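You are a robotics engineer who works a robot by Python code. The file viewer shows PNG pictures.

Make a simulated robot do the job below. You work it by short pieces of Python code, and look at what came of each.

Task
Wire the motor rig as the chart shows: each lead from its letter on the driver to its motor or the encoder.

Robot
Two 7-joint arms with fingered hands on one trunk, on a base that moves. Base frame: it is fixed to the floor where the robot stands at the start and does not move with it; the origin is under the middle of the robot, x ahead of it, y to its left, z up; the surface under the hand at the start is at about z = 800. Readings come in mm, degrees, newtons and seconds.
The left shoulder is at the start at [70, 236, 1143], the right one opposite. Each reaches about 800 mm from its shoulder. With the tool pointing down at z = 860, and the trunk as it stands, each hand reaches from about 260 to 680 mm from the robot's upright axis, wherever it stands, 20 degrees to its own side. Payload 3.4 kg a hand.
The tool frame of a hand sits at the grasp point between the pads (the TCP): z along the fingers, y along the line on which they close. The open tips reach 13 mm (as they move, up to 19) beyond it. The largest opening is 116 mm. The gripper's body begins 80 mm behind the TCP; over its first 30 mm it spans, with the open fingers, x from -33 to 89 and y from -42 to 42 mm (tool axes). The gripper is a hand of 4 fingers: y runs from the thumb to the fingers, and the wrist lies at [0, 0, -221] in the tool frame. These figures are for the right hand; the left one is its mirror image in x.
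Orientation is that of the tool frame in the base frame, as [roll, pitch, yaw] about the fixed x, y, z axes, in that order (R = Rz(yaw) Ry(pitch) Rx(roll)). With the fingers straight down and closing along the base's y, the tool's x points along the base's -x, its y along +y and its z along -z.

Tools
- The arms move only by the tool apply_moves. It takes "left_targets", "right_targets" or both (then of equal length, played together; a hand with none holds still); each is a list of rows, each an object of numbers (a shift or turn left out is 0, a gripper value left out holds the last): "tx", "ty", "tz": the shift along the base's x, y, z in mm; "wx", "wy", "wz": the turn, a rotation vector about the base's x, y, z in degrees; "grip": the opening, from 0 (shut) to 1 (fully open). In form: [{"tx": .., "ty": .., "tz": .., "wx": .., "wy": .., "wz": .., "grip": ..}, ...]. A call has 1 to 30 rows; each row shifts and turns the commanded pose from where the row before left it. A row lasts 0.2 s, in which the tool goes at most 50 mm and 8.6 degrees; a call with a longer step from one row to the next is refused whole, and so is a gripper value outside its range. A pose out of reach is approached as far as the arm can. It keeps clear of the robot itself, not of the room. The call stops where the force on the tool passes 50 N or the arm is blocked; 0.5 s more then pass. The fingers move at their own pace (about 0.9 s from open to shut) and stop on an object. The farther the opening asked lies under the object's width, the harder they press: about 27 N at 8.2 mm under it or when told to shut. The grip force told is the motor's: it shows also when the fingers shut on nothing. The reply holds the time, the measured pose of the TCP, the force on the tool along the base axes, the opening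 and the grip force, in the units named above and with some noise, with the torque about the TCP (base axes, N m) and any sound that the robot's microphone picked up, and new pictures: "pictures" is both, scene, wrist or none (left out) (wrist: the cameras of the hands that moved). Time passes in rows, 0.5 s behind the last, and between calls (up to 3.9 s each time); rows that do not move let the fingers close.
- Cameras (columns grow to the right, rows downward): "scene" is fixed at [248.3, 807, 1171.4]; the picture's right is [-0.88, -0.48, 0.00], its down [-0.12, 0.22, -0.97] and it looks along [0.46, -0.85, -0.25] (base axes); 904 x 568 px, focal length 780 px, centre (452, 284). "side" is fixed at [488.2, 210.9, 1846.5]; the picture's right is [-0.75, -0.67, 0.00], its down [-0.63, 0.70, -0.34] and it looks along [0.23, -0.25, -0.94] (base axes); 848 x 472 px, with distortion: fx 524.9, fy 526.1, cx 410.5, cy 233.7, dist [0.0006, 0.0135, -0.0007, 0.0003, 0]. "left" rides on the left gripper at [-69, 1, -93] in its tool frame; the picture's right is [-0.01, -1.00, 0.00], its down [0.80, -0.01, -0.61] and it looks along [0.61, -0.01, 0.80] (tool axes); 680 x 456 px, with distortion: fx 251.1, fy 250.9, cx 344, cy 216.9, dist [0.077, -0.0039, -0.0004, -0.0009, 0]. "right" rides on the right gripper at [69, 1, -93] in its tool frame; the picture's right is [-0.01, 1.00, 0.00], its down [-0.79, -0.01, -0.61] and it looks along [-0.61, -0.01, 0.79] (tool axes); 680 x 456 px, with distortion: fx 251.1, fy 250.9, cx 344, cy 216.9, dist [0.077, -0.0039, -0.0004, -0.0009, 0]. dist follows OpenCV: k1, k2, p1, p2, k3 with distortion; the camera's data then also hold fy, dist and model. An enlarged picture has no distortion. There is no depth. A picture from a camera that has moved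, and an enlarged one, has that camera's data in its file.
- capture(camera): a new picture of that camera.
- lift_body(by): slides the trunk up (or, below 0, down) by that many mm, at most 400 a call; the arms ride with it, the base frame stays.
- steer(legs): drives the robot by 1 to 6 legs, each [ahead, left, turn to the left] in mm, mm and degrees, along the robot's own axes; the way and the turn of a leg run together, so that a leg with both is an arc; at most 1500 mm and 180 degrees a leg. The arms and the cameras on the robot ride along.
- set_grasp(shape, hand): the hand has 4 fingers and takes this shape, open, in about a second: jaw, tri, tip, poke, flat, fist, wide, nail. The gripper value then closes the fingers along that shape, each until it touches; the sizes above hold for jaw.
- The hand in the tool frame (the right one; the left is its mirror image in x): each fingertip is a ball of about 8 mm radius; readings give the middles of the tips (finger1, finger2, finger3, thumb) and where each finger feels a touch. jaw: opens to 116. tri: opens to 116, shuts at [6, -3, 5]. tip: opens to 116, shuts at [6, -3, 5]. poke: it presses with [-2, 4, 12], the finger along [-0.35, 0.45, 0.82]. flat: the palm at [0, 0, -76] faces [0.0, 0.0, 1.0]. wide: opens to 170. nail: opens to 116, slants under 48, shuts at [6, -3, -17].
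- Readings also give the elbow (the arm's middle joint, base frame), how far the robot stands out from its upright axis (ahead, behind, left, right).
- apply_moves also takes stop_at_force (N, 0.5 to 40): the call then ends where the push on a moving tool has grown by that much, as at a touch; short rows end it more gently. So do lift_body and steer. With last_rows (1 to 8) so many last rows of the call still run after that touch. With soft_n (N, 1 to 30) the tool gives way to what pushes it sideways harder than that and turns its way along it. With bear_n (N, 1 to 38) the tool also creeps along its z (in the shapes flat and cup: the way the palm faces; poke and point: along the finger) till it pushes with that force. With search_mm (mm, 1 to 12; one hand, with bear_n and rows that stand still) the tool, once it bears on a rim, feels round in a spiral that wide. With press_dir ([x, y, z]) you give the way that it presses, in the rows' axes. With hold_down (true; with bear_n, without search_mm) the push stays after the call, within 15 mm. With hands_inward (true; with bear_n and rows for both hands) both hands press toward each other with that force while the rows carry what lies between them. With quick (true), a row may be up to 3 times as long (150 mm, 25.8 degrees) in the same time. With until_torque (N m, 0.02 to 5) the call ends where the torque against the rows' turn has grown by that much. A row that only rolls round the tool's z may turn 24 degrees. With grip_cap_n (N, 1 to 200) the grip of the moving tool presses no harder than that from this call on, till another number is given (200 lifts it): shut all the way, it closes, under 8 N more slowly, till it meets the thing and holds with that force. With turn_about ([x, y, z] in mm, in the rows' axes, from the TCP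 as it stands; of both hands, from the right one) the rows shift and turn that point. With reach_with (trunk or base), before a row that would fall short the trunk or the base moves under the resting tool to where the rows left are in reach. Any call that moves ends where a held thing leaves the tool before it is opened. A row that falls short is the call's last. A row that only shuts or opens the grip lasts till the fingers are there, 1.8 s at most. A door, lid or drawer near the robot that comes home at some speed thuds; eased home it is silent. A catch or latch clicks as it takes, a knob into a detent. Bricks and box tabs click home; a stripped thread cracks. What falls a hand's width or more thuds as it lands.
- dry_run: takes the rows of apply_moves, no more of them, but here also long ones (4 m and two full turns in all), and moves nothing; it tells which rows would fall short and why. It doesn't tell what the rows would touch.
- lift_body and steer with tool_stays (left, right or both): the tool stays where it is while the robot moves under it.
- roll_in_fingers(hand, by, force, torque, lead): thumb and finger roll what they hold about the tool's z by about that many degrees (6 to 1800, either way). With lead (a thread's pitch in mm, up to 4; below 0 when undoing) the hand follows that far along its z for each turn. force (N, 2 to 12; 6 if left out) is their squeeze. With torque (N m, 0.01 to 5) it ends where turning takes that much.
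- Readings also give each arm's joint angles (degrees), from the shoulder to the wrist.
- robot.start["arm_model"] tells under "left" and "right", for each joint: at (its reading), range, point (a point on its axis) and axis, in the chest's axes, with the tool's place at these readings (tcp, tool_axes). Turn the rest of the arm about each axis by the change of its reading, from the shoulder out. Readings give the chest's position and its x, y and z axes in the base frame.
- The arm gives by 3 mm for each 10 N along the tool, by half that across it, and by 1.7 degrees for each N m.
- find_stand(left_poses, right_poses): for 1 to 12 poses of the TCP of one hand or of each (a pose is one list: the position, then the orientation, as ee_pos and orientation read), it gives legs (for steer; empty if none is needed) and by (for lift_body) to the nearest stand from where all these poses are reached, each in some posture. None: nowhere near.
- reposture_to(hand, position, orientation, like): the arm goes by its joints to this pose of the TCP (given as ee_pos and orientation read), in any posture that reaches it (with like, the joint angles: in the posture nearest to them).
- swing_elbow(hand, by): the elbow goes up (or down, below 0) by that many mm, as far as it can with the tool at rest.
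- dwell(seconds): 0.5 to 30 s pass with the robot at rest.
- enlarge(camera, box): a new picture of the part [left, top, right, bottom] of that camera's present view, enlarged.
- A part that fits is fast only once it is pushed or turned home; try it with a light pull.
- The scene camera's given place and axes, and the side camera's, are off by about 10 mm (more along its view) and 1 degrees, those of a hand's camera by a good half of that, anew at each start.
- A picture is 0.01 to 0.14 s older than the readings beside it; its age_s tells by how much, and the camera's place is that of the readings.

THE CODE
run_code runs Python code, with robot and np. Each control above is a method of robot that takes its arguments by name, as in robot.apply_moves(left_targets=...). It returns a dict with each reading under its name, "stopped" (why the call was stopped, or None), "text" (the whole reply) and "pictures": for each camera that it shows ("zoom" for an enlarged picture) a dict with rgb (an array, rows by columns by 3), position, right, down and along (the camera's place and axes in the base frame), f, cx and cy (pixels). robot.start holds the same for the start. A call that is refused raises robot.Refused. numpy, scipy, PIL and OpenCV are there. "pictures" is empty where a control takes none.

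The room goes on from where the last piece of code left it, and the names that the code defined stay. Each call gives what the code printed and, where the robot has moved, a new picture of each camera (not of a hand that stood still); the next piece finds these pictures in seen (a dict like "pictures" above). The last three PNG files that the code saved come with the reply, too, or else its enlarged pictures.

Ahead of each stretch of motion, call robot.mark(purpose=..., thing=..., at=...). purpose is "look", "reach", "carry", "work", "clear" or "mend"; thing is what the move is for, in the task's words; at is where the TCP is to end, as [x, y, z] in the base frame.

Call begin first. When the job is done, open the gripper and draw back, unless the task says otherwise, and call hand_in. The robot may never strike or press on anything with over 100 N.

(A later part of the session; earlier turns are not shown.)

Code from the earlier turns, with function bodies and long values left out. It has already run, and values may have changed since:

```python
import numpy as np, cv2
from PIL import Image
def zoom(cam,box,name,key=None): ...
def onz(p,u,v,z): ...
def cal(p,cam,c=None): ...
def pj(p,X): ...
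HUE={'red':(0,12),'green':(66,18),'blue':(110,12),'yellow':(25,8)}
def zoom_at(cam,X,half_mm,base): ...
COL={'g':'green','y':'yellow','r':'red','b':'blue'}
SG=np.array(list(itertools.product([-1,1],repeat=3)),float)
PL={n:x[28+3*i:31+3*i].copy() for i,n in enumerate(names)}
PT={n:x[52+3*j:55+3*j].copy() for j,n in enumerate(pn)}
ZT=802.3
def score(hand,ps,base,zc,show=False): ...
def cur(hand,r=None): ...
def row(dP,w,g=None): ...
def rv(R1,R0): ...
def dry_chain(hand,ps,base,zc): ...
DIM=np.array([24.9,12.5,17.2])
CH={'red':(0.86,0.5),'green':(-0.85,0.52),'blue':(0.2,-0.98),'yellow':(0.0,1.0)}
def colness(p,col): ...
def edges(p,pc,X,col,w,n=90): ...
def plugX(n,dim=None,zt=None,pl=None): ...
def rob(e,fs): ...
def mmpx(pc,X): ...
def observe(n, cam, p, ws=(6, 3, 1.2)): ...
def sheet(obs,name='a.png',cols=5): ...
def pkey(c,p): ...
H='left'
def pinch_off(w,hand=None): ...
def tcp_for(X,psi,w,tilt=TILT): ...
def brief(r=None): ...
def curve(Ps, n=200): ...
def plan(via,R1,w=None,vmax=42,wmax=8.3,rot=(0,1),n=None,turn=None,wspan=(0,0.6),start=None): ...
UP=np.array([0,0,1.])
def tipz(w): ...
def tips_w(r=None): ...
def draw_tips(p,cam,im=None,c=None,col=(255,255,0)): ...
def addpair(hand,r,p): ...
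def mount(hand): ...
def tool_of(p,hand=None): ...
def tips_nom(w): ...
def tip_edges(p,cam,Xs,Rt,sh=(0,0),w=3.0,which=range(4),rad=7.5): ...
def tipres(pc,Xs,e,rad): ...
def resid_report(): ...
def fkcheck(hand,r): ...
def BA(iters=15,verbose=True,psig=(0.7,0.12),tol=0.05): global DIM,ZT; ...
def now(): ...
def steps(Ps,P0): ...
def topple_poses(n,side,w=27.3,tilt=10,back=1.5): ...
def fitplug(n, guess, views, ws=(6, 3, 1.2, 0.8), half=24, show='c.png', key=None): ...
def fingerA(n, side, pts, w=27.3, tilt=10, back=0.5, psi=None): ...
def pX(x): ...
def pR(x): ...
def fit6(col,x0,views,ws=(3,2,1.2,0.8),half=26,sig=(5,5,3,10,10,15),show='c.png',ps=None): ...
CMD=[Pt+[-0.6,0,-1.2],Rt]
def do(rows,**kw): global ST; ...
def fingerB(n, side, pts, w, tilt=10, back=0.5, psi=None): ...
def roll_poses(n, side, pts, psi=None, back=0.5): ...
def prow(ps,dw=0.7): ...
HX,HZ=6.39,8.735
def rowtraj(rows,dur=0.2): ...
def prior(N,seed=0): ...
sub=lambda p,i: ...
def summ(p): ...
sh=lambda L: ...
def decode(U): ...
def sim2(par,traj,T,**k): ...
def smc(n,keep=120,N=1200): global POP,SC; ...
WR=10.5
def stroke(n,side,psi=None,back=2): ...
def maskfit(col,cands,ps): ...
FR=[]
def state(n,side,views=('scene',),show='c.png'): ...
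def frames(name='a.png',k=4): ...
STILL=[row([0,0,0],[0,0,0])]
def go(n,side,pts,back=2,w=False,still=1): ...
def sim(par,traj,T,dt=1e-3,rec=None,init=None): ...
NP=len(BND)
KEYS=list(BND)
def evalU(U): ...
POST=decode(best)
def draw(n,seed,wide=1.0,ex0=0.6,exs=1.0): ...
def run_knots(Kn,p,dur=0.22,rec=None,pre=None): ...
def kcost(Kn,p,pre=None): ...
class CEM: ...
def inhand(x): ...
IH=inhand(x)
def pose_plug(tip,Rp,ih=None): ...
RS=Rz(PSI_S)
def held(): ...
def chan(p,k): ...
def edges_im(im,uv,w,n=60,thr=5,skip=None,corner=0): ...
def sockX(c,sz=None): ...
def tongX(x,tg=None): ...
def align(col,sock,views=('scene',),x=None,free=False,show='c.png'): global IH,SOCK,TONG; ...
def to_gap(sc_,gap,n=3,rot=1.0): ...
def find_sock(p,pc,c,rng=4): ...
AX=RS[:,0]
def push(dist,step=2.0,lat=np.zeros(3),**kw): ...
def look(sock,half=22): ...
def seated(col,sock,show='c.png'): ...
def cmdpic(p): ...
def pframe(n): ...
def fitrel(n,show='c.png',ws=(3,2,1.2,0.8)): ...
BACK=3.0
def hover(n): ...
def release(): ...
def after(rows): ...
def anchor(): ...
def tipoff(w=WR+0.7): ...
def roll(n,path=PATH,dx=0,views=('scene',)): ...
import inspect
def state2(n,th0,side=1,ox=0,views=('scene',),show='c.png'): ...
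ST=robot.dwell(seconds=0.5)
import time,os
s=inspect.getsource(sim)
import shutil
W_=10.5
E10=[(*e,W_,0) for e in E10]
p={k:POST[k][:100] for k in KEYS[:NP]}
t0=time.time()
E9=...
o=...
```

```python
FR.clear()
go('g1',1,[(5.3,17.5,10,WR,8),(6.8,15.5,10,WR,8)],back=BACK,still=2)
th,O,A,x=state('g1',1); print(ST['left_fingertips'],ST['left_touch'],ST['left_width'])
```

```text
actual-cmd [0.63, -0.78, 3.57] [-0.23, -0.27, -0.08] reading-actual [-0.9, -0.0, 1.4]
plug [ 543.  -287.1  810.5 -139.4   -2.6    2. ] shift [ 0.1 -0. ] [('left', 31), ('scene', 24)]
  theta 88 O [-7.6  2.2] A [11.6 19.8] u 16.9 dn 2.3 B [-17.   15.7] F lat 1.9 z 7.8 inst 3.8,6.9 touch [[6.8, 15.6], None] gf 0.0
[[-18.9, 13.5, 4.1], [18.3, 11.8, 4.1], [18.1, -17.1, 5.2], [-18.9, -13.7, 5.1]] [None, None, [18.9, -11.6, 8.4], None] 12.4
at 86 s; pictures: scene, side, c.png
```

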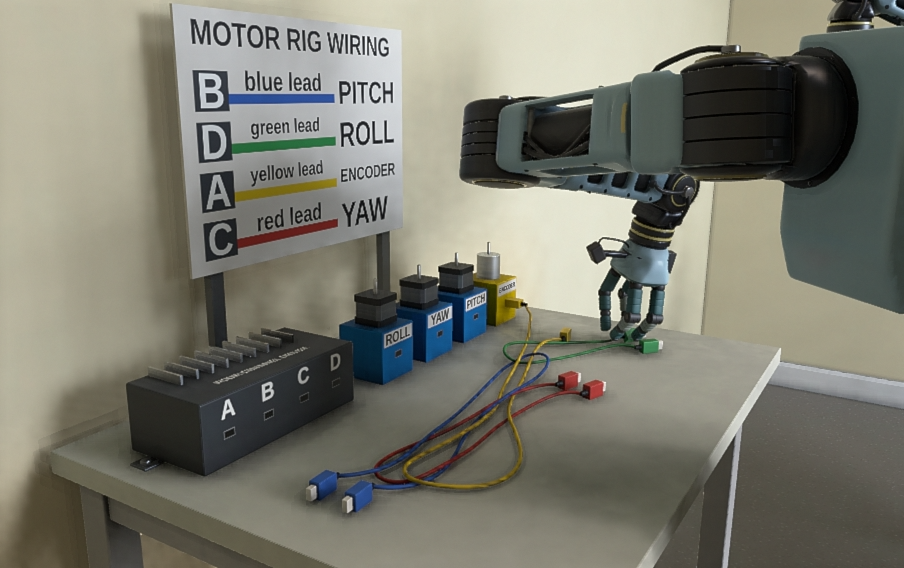

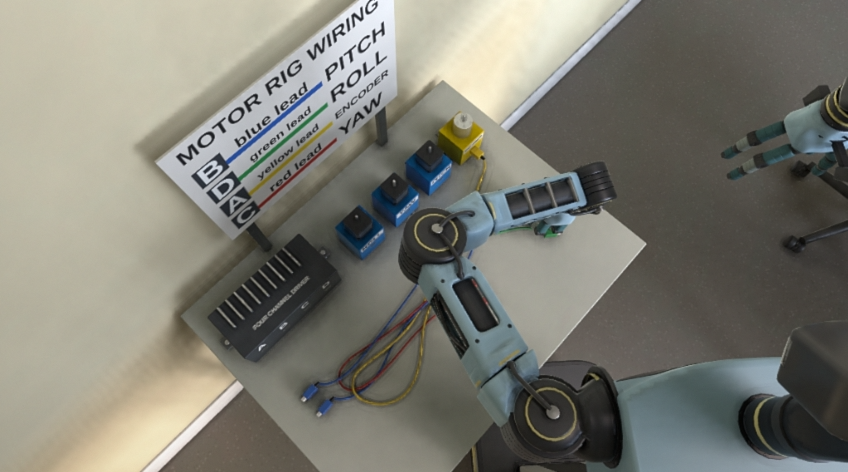

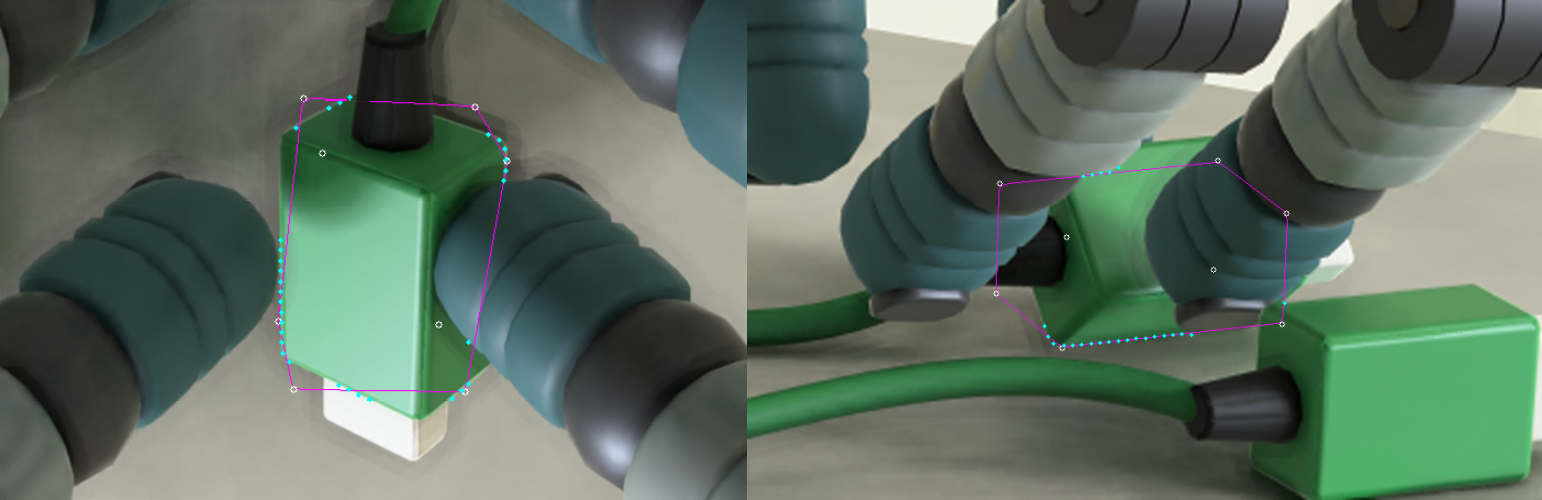

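```python
print(HUE,CH)
def edgefit(col,cands,ps):
    sc=np.zeros(len(cands)); cor=SG*[DIM[0],DIM[2],DIM[1]]/2*0.98; t=(np.arange(8)+.5)/8
    for c,p in ps:
        pc=cal(p,c); im=cv2.GaussianBlur(colness(p,col),(0,0),2); r=mmpx(pc,cands[0][:3]); top=np.percentile(im,97)
        X=np.vstack([cor@pR(x).T+x[:3] for x in cands]); UV=pj(pc,X).reshape(len(cands),8,2)
        for i,uv in enumerate(UV):
            h=cv2.convexHull(uv.astype(np.float32))[:,0]; d=np.roll(h,-1,0)-h; L=np.linalg.norm(d,axis=1); N=np.stack([d[:,1],-d[:,0]],1)/L[:,None]; N*=np.sign(((h+d/2-h.mean(0))*N).sum(1))[:,None]
            P=h[:,None]+d[:,None]*t[None,:,None]; a=P-N[:,None]*0.9*r; b=P+N[:,None]*0.9*r
            g=lambda Q:im[np.clip(Q[...,1].astype(int),0,im.shape[0]-1),np.clip(Q[...,0].astype(int),0,im.shape[1]-1)]
            sc[i]+=(np.clip((g(a)-g(b))/top,-0.1,0.4).mean(1)*L/r).sum()*(1 if c==H else 0.6)
    return cands[int(sc.argmax())]
def state(n,side=1,views=('scene',),show='c.png'):
    c,a,l=pframe(n); Pt,Rt=now(); ctr=c+side*l*6+UP*10
    ps=[(cm,zoom_at(cm,ctr,24,robot.capture(camera=cm)['pictures'][cm])) for cm in (H,)+tuple(views)]
    cands=[]
    for th in range(0,100,6):
        t=np.radians(th); hz=HX*abs(np.sin(t))+HZ*abs(np.cos(t))
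        for s_ in np.arange(-4,19,1.0):
            for da in (-1.5,0,1.5):
                for dp in (-3,0,3): cands.append(np.array([*(c+side*l*s_+a*da+UP*hz),PL[n][2]+dp,0,side*(90-th)]))
    x=edgefit(COL[n[0]],cands,ps); x=fit6(COL[n[0]],x,None,ws=(1.5,1.0,0.7),ps=ps,show=show,sig=(3,3,2,8,4,8))
    f=lambda X:np.array([(X-c)@l*side-HX,X[2]-ZT]); ft=np.array(ST[H+'_fingertips'])@Rt.T+Pt; iA,iB=((2,1) if side>0 else (1,2))
    th=90-side*x[5]; t=np.radians(th); ce=f(x[:3]); O=ce+np.array([HX*np.cos(t)-HZ*np.sin(t),-HX*np.sin(t)-HZ*np.cos(t)])
    A=f(ft[iA]); u=(A-O)@[-np.cos(t),np.sin(t)]; dn=(A-O)@[np.sin(t),np.cos(t)]-2*HZ; F=np.array(ST.get(H+'_mean force',ST[H+'_force']))
    tc=ST.get(H+'_touch'); tc=[None if (tc is None or tc[i] is None or isinstance(tc[i],str)) else f(Pt+Rt@np.array(tc[i])).round(1).tolist() for i in (iA,iB)]
    print(f'  theta {th:.0f} O {O} A {A} u {u:.1f} dn {dn:.1f} B {f(ft[iB])} C1 {O+2*HX*np.array([-np.cos(t),np.sin(t)])} F lat {F@l*side:.1f} z {F[2]:.1f} inst {np.array(ST[H+"_force"])@l*side:.1f},{ST[H+"_force"][2]} touch {tc} gf {ST[H+"_grip_force"]} tipsy {[q[1] for q in ST[H+"_fingertips"]]}')
    FR.append(np.array(Image.open(show))); return th,O,A,x
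th,O,A,x=state('g1')
```

```text
{'red': (0, 12), 'green': (66, 18), 'blue': (110, 12), 'yellow': (25, 8)} {'red': (0.86, 0.5), 'green': (-0.85, 0.52), 'blue': (0.2, -0.98), 'yellow': (0.0, 1.0), 'teal': (-0.8, -0.6)}
plug [ 542.9 -287.3  811.9 -133.    -0.2   47.5] shift [0. 0.] [('left', 65), ('scene', 24)]
  theta 42 O [-0.2 -0.5] A [11.6 19.8] u 5.0 dn 5.5 B [-17.   15.7] C1 [-9.6  8.2] F lat 1.9 z 7.8 inst 3.8,6.9 touch [[6.8, 15.6], None] gf 0.0 tipsy [13.5, 11.8, -17.1, -13.7]
at 86 s; pictures: c.png
```

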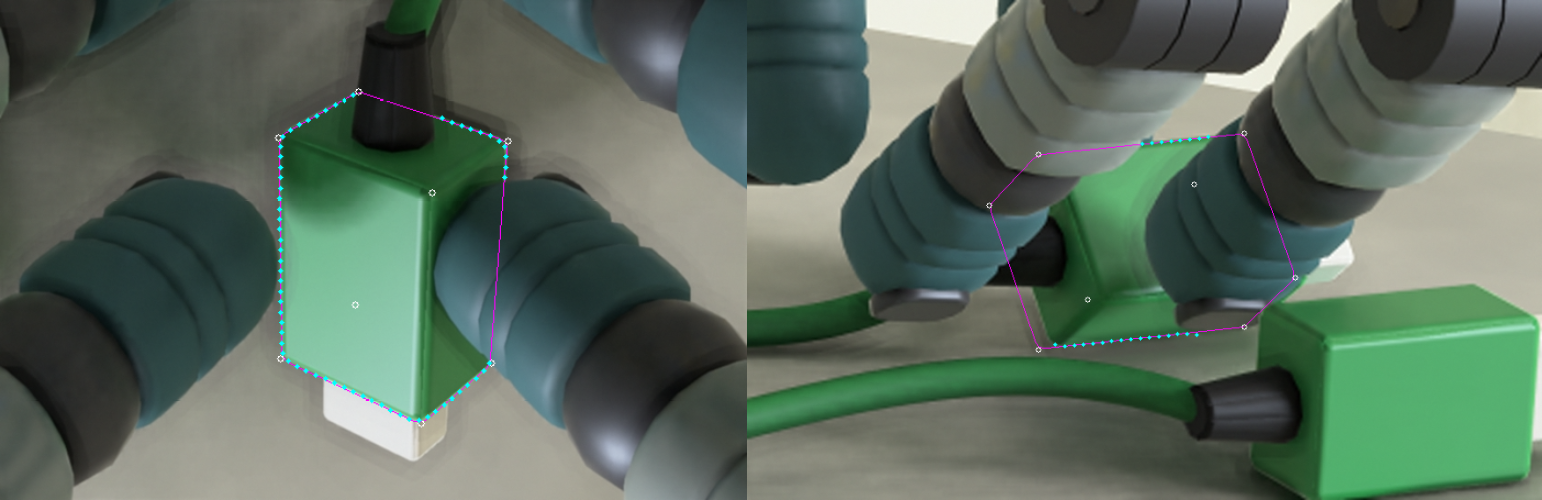

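```python
FR.clear()
go('g1',1,[(8.3,13.2,12.5,WR,8),(11,12.2,12.5,WR,7)],back=BACK,still=1)
th,O,A,x=state('g1',1)
```

```text
actual-cmd [-1.38, 0.26, 2.69] [-0.07, 0.13, -0.27] reading-actual [0.6, 1.0, -0.4]
plug [ 540.2 -285.2  811.7 -133.9    1.3   17.7] shift [-0.1  0.9] [('left', 80), ('scene', 9)]
  theta 72 O [-8.8  1.3] A [11.6 14.2] u 6.0 dn 5.9 B [-17.6   8.5] C1 [-12.7  13.5] F lat 2.1 z 2.8 inst 2.1,2.8 touch [[6.6, 13.4], [-13.1, 7.7]] gf 0.0 tipsy [13.5, 14.8, -14.9, -13.7]
at 87 s; pictures: scene, left, side, c.png
```

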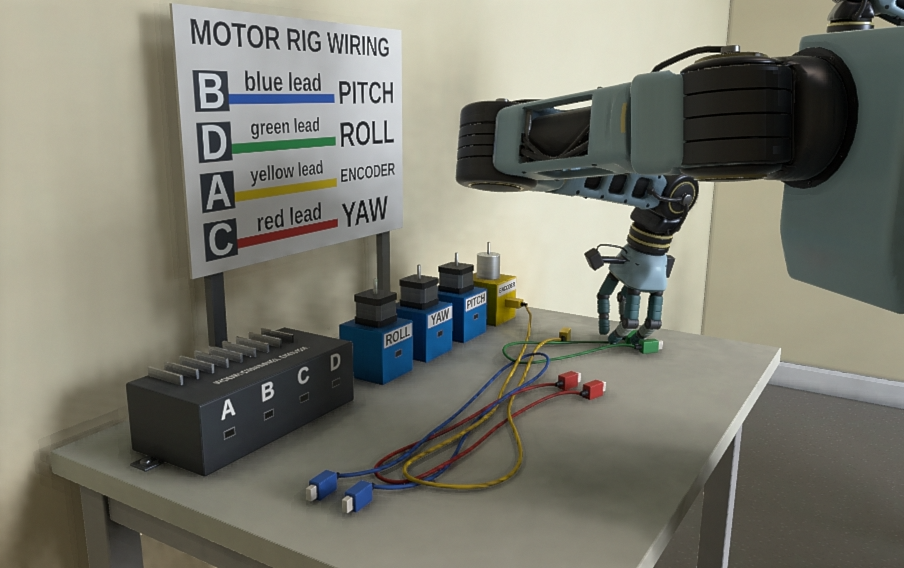

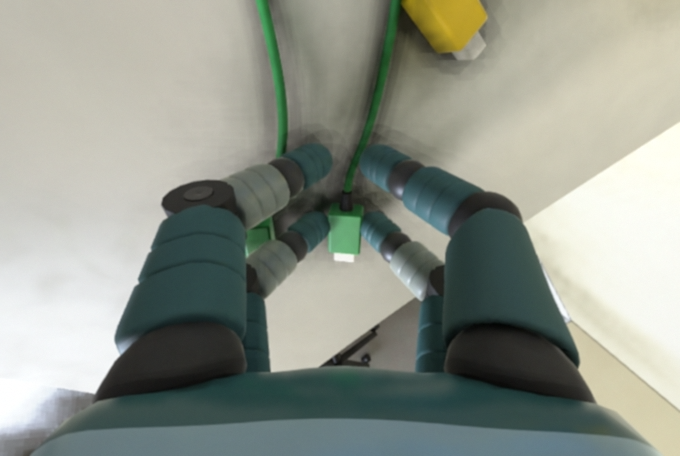

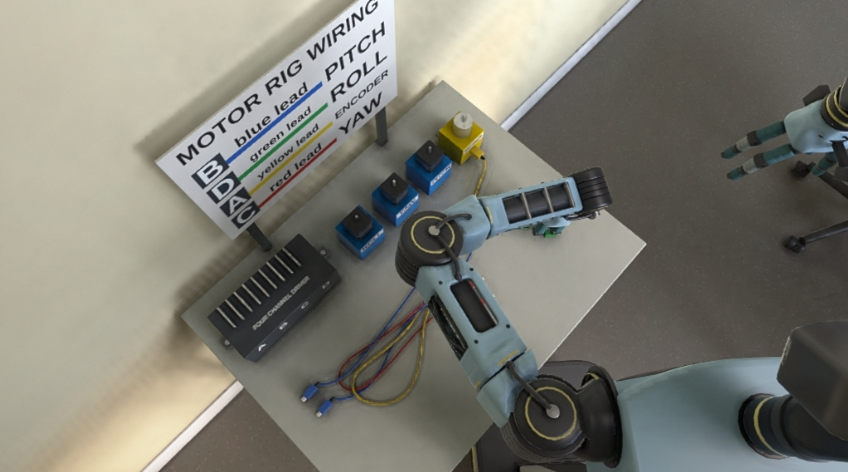

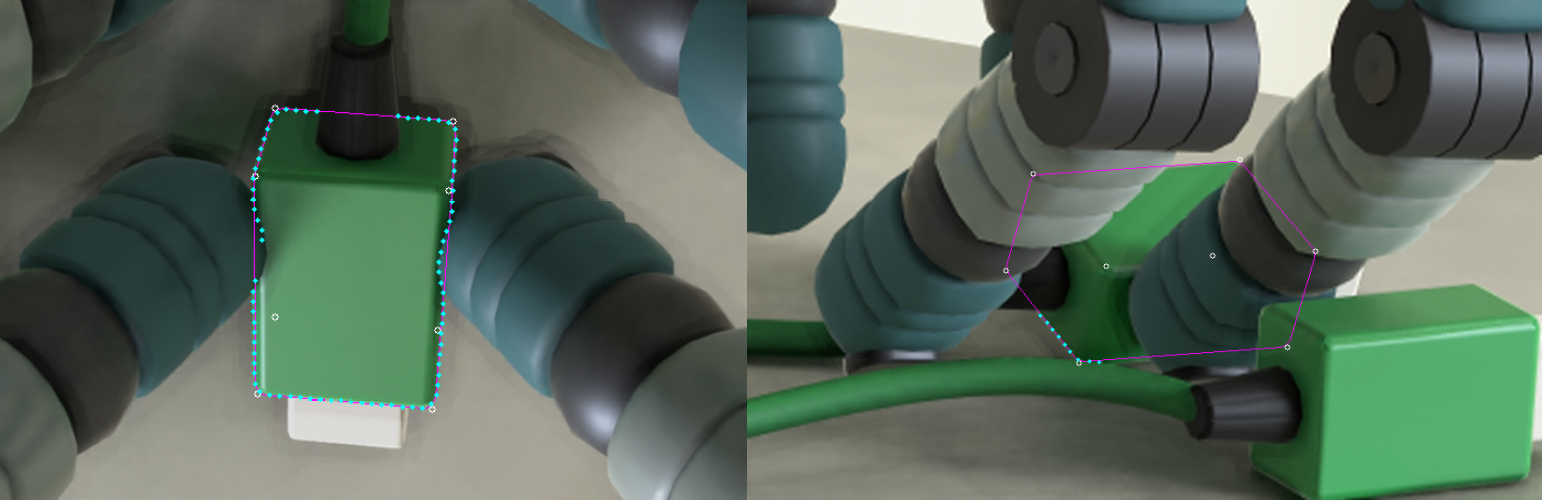

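```python
robot.mark(purpose='reach',thing='green lead',at=CMD[0].round().tolist())
do([row([0,0,0],[0,0,0],0.0),row([0,0,0],[0,0,0])],grip_cap_n=20); brief()
x=fit6('green',x,['left','scene']); IH=inhand(x); print(IH, rv(IH[1],np.diag([1,-1,-1.])))
Z=zoom('side',[330,120,620,420],'a.png')
```

```text
actual-cmd [-1.75, 1.64, -0.14] [-0.03, 0.11, -0.3] reading-actual [1.6, -0.1, 0.6]
t 88.5 stopped None | tcp [ 554.3 -266.9  818.6] ori [-167.4, 6.8, -132.1] | pinch [ 542.9 -281.4  812.2] w 4.1 gf 20.0 F [1.0, 0.9, 0.7] M [-0.05, 0.0, 0.02]
  q [81.8, 32.8, -99.6, 105.2, -114.4, 82.6, 79.4] elbow [621.6, 17.7, 1100.6] tips [[-18.8, 5.3, 3.3], [19.1, 13.9, 3.7], [18.9, -14.5, 5.1], [-19.6, -5.4, 2.2]]
   ['left_mean force: [0.38, -0.72, 2.73]', 'left_touch: [-, [19.2, 8.9, 4.1], [19.5, -8.9, 4.9], -]', "left joints allow a turn about the tool's z of: [250.0, -120.0]"]
plug [ 539.7 -283.2  810.8 -132.7    4.8   16. ] shift [0.3 0.4] [('left', 66), ('scene', 38)]
(array([21.4, -0.3,  4.9]), array([[ 1. ,  0. , -0. ],
       [ 0. , -1. ,  0.1],
       [-0. , -0.1, -1. ]])) [3.5 2.  0.2]
at 89 s; pictures: scene, left, side, c.png, a.png
```

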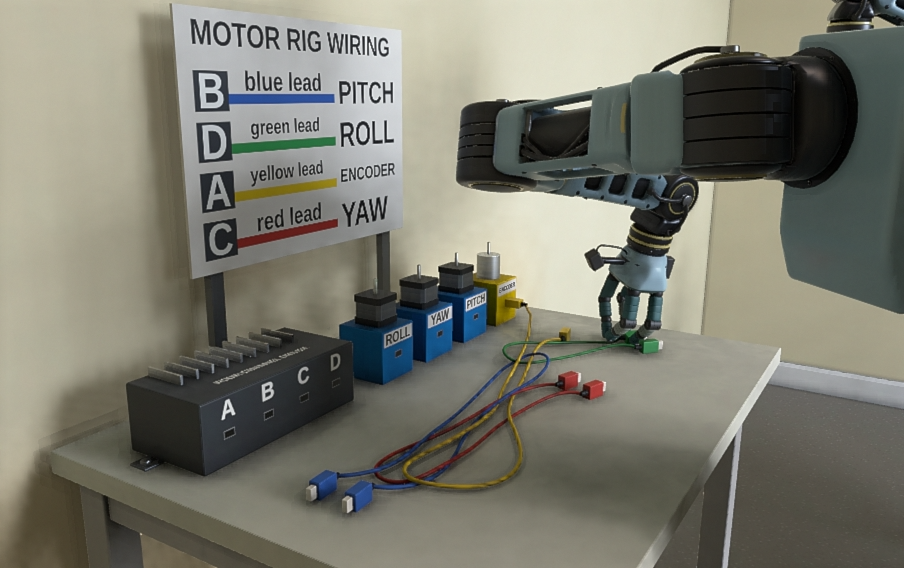

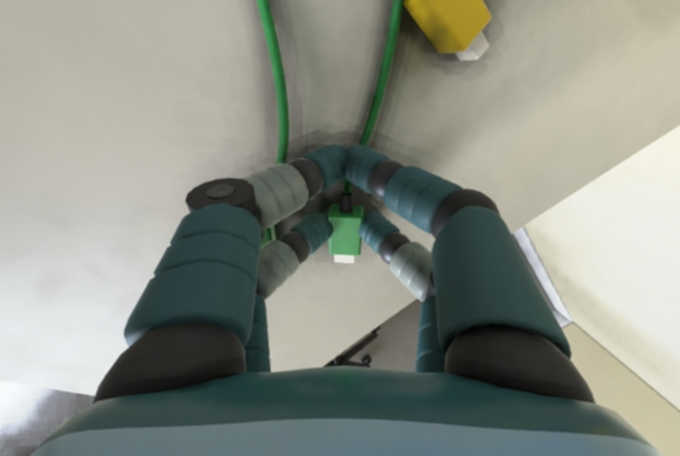

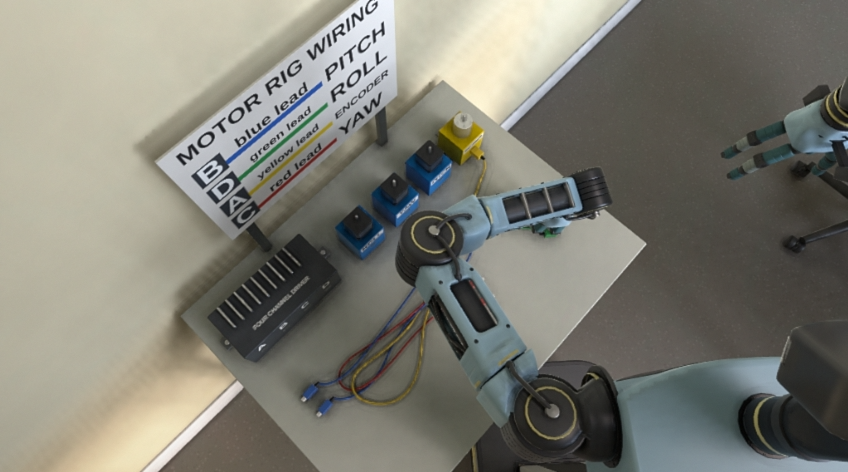

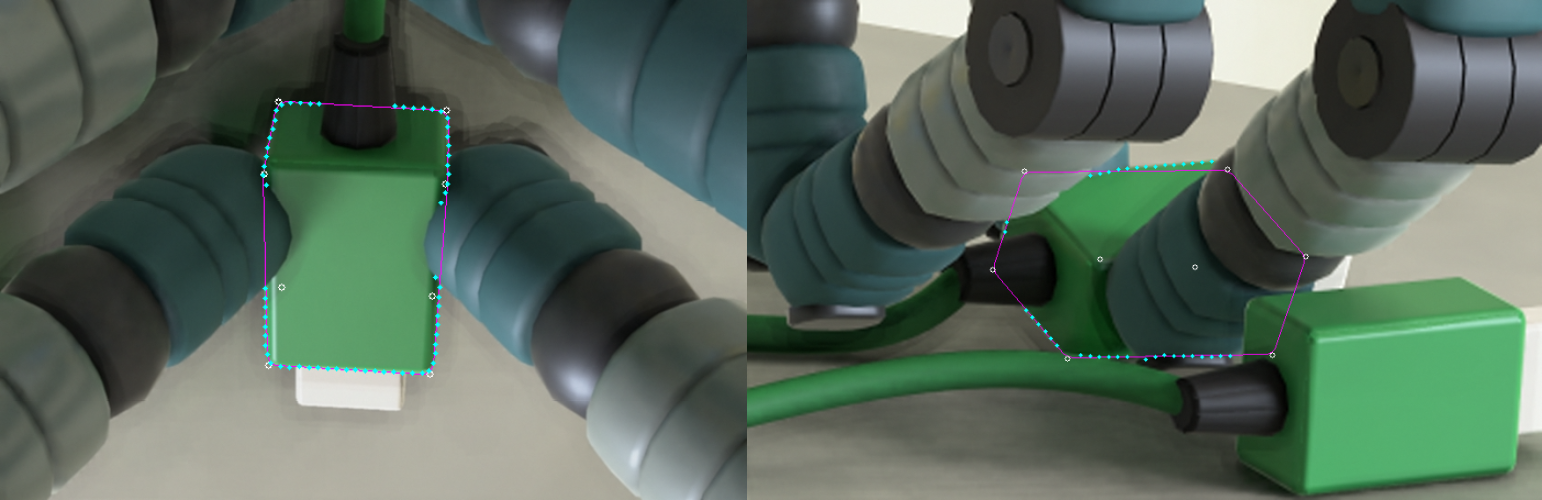

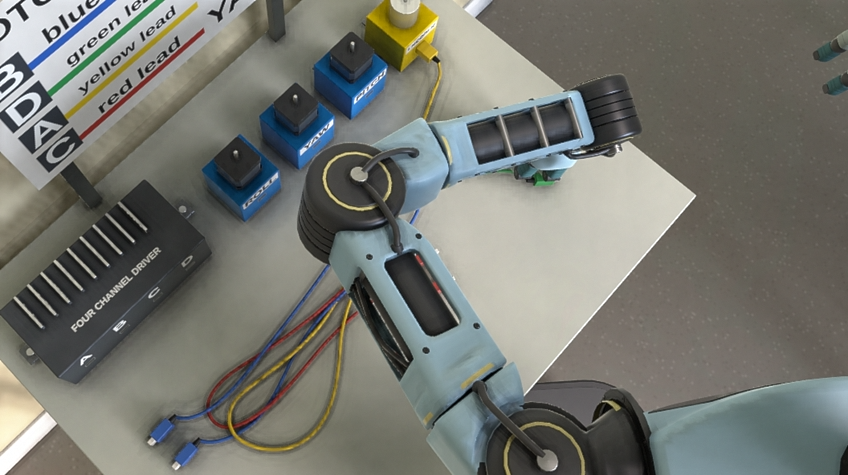

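```python
Z=zoom('scene',[470,290,690,420],'a.png')
pc=cal(seen['scene'],'scene')
for nm,uv in dict(loop=(503,352),a=(530,344),b=(560,342),c=(540,361),d=(590,351),yx=(526,340),bl=(548,358)).items(): print(nm,onz(pc,uv,ZT+3) if True else None)
```

```text
Traceback (most recent call last):
  File "code80", line 4, in <module>
    for nm,uv in dict(loop=(503,352),a=(530,344),b=(560,342),c=(540,361),d=(590,351),yx=(526,340),bl=(548,358)).items(): print(nm,onz(pc,uv,ZT+3) if True else None)
                                                                                                                                  ~~~^^^^^^^^^^^^
TypeError: onz() missing 1 required positional argument: 'z'
at 89 s; pictures: a.png
```

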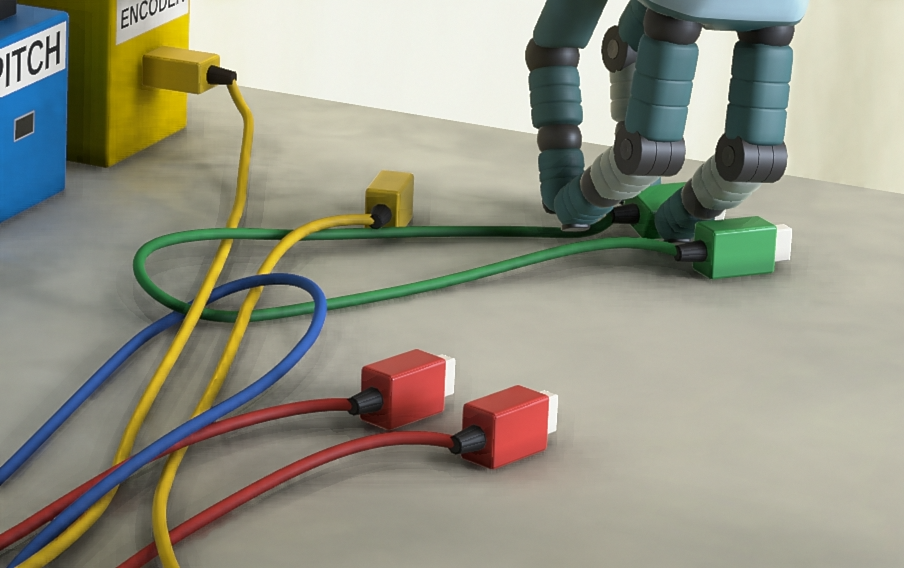

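```python
THING='green lead'
P,R=pose_plug(PT['sROLL']-AX*16,RS); P0=CMD[0].copy(); print(P0,P)
via=[P0+[2,3,30],P0+[25,60,80],[625,-100,905],P+[-35,-25,35],P]
rows=plan(via,R,start=CMD,rot=(0.08,0.9)); print(len(rows))
d=robot.dry_run(left_targets=rows); print(d['text'][:600])
```

```text
[ 554.4 -268.5  818.1] [704.3  13.7 840.9]
22
every row is in reach
left fingertips at the last pose, as now bent (base frame): [[684.0, 11.0, 839.0], [722.0, -1.0, 837.0], [723.0, 27.0, 835.0], [685.0, 21.0, 839.0]]
at 89 s; pictures: scene, side
```

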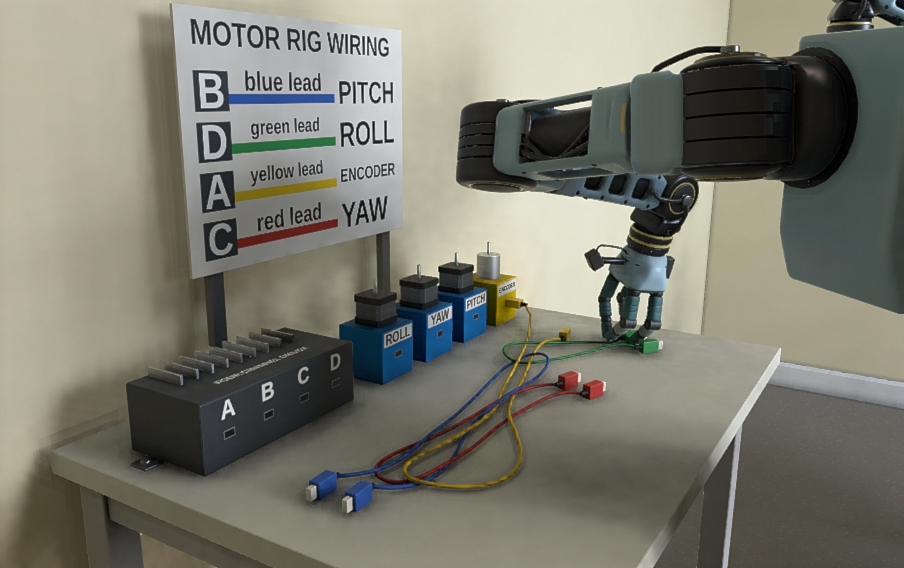

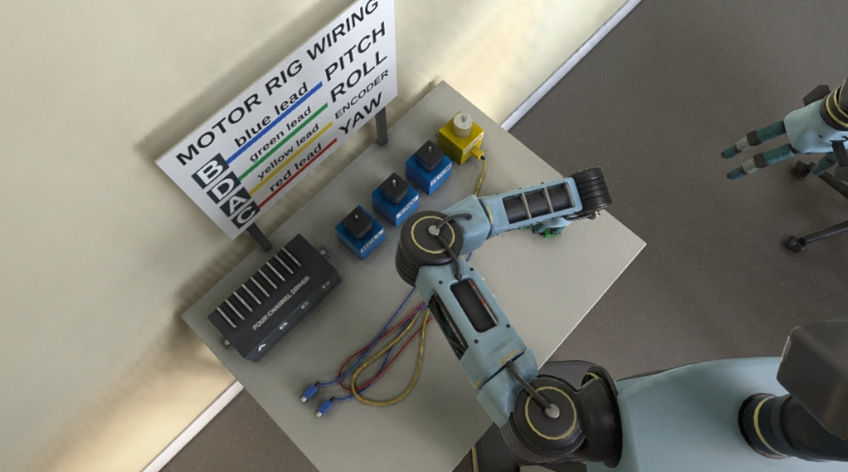

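```python
robot.mark(purpose='carry',thing='green lead',at=P.round().tolist())
do(rows+STILL); brief()
x=fit6('green',held(),['left','scene'],show=None); IH=inhand(x); print(IH[0],rv(IH[1],np.diag([1,-1,-1.])))
x,sc_,off=align('green','sROLL')
```

```text
actual-cmd [-0.57, 3.05, -0.07] [0.08, 0.15, -0.24] reading-actual [0.6, 0.5, 0.1]
t 93.5 stopped None | tcp [704.3  17.2 841. ] ori [176.5, 2.0, -3.3] | pinch [723.1  16.1 835.9] w 4.0 gf 20.1 F [0.1, 0.3, -0.4] M [0.0, 0.06, -0.02]
  q [72.5, 93.7, -87.3, 114.0, -91.7, 73.8, 152.7] elbow [569.8, 290.8, 1140.3] tips [[-18.8, 5.3, 3.3], [19.1, 13.9, 3.7], [18.9, -14.5, 5.1], [-19.6, -5.4, 2.2]]
   ['left_touch: [-, [18.9, 8.4, 3.6], [18.9, -8.8, 4.9], -]', "left joints allow a turn about the tool's z of: [320.0, -20.0]"]
plug [726.4  15.2 833.3  -2.6  -5.1  -2.7] shift [-0.7 -0.5] [('left', 67), ('scene', 51)]
[22.8 -0.1  6.8] [ 0.8  7.2 -0.2]
plug [726.3  15.2 833.8  -2.4  -5.4  -2.6] socket [761.7  10.2 835. ] tip-socket [-14.76, 3.33, 0.83] shift [-0.9 -0.1] n [[65, 29, 54], [47, 20, 50]] sc [25, 22] sizes [13.16, 7.13, 8.11, 12.03, 5.84]
at 94 s; pictures: scene, left, side, c.png
```

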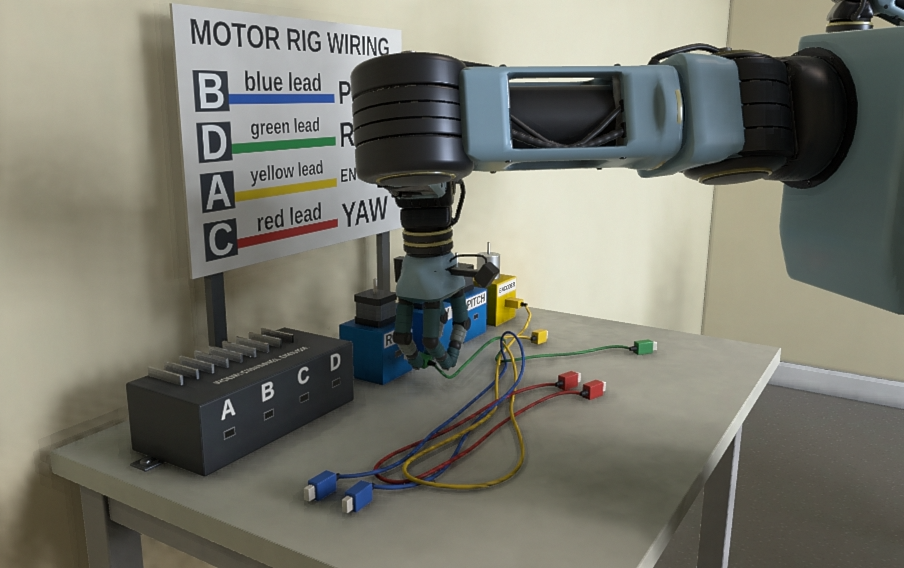

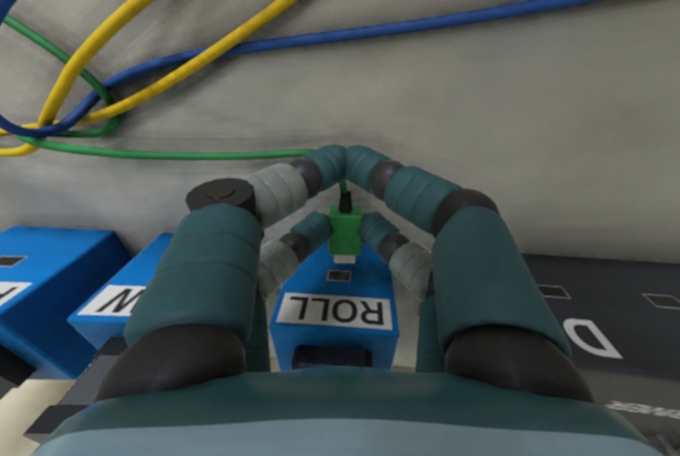

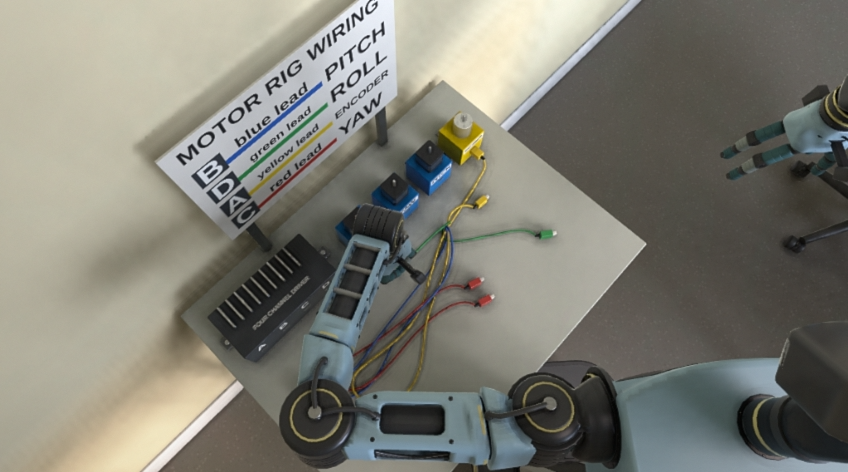

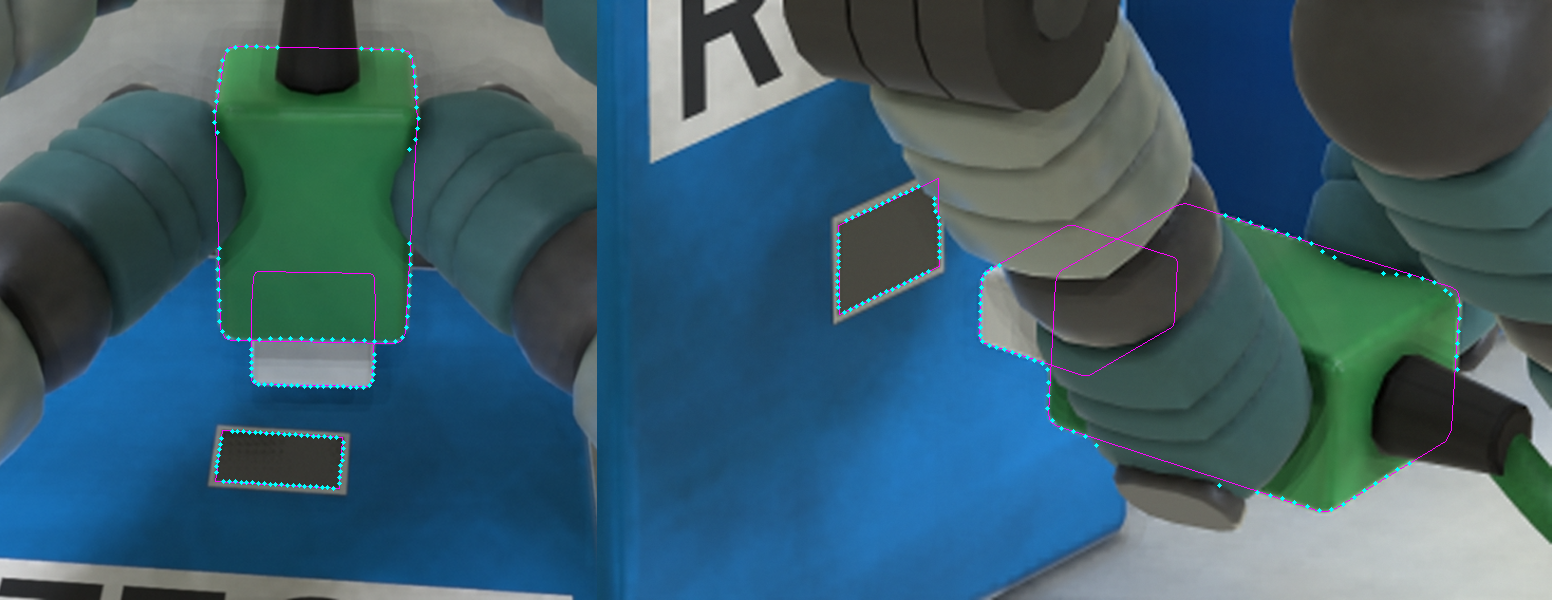

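```python
rows,P=to_gap(sc_+[0,0,0.2],4); robot.mark(purpose='carry',thing='green lead',at=P.round().tolist())
do(rows+STILL); brief()
x,sc_,off=align('green','sROLL')
```

```text
actual-cmd [-0.64, 1.78, 1.19] [-0.09, -0.05, -0.41] reading-actual [-0.0, -0.6, 0.1]
t 94.9 stopped None | tcp [714.9  10.9 845.6] ori [179.0, 7.5, -3.6] | pinch [733.1  10.  838.8] w 4.0 gf 19.7 F [-0.7, -0.2, 0.1] M [-0.04, 0.02, 0.0]
  q [73.2, 87.6, -85.9, 105.4, -87.2, 80.7, 149.2] elbow [587.6, 268.4, 1129.5] tips [[-18.8, 5.3, 3.3], [19.1, 13.9, 3.7], [18.9, -14.5, 5.1], [-19.6, -5.4, 2.2]]
   ['left_touch: [-, [18.3, 8.8, 3.9], [19.1, -8.7, 5.4], -]', "left joints allow a turn about the tool's z of: [320.0, -20.0]"]
plug [736.7  10.2 836.2  -3.2  -0.3  -0.2] socket [761.7  10.8 836.1] tip-socket [-4.03, -2.07, 0.24] shift [-0.5  0.8] n [[65, 29, 12], [53, 20, 36]] sc [14, 13] sizes [13.15, 7.13, 8.11, 12.03, 5.84]
at 95 s; pictures: scene, left, side, c.png
```

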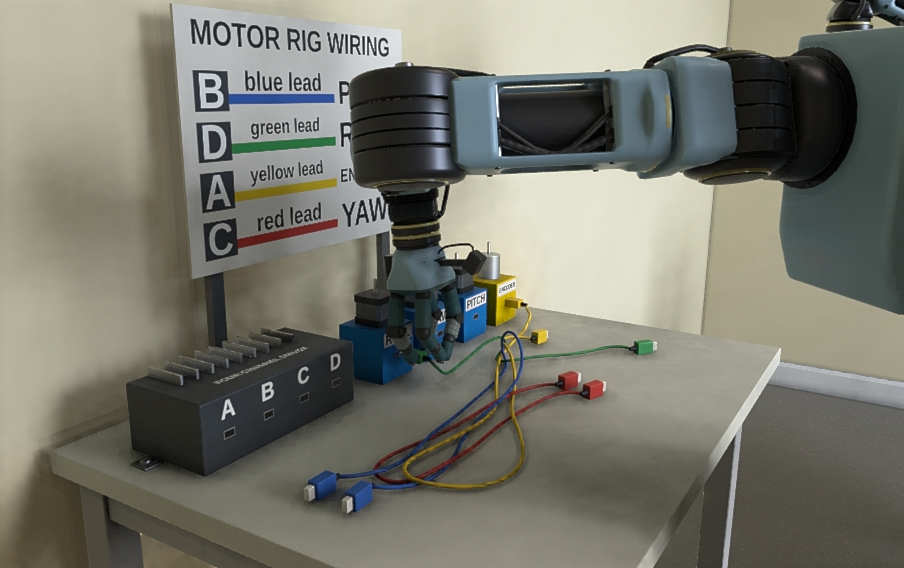

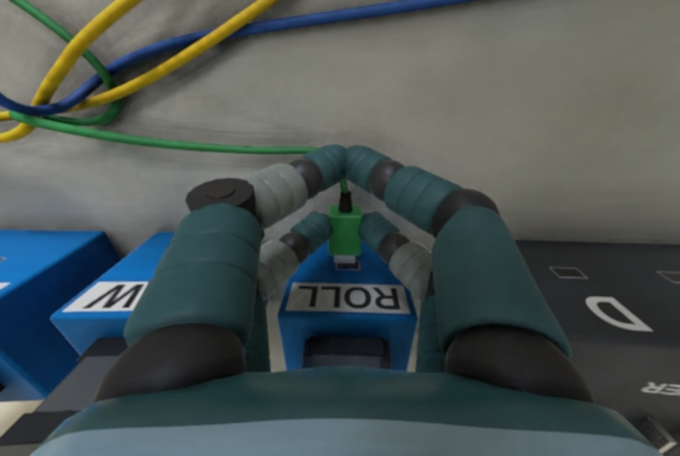

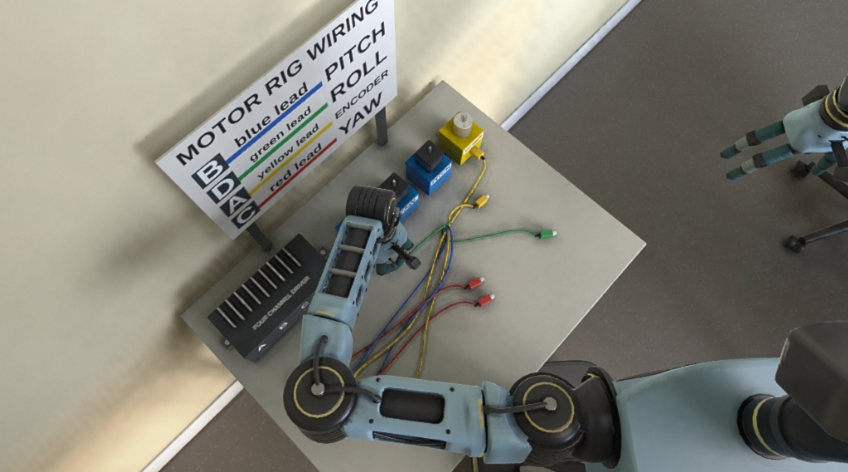

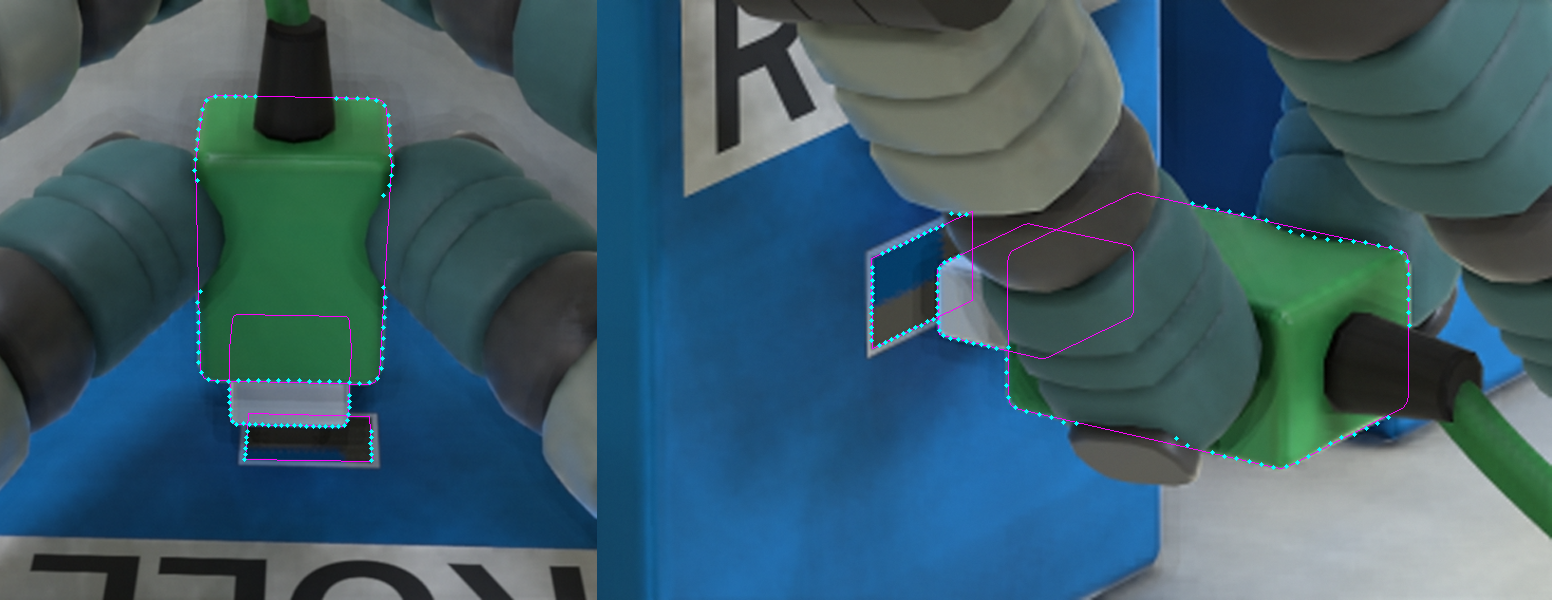

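```python
lat=-RS@((off-[0,0,0.2])*[0,1,1])
do([row(lat+AX*1.0,[0,0,0]),row(AX*1.4,[0,0,0])]+STILL)
x,sc_,off=align('green','sROLL')
```

```text
actual-cmd [-0.73, 1.26, 0.08] [0.01, 0.01, -0.26] reading-actual [0.1, 0.0, 0.4]
plug [738.9  11.5 835.3  -3.   -0.3  -0.5] socket [761.9  10.2 834.8] tip-socket [-2.17, 0.09, 0.56] shift [-0.7 -0.2] n [[65, 29, 6], [51, 21, 25]] sc [11, 10] sizes [13.15, 7.12, 8.11, 12.03, 5.84]
at 97 s; pictures: scene, side, c.png
```

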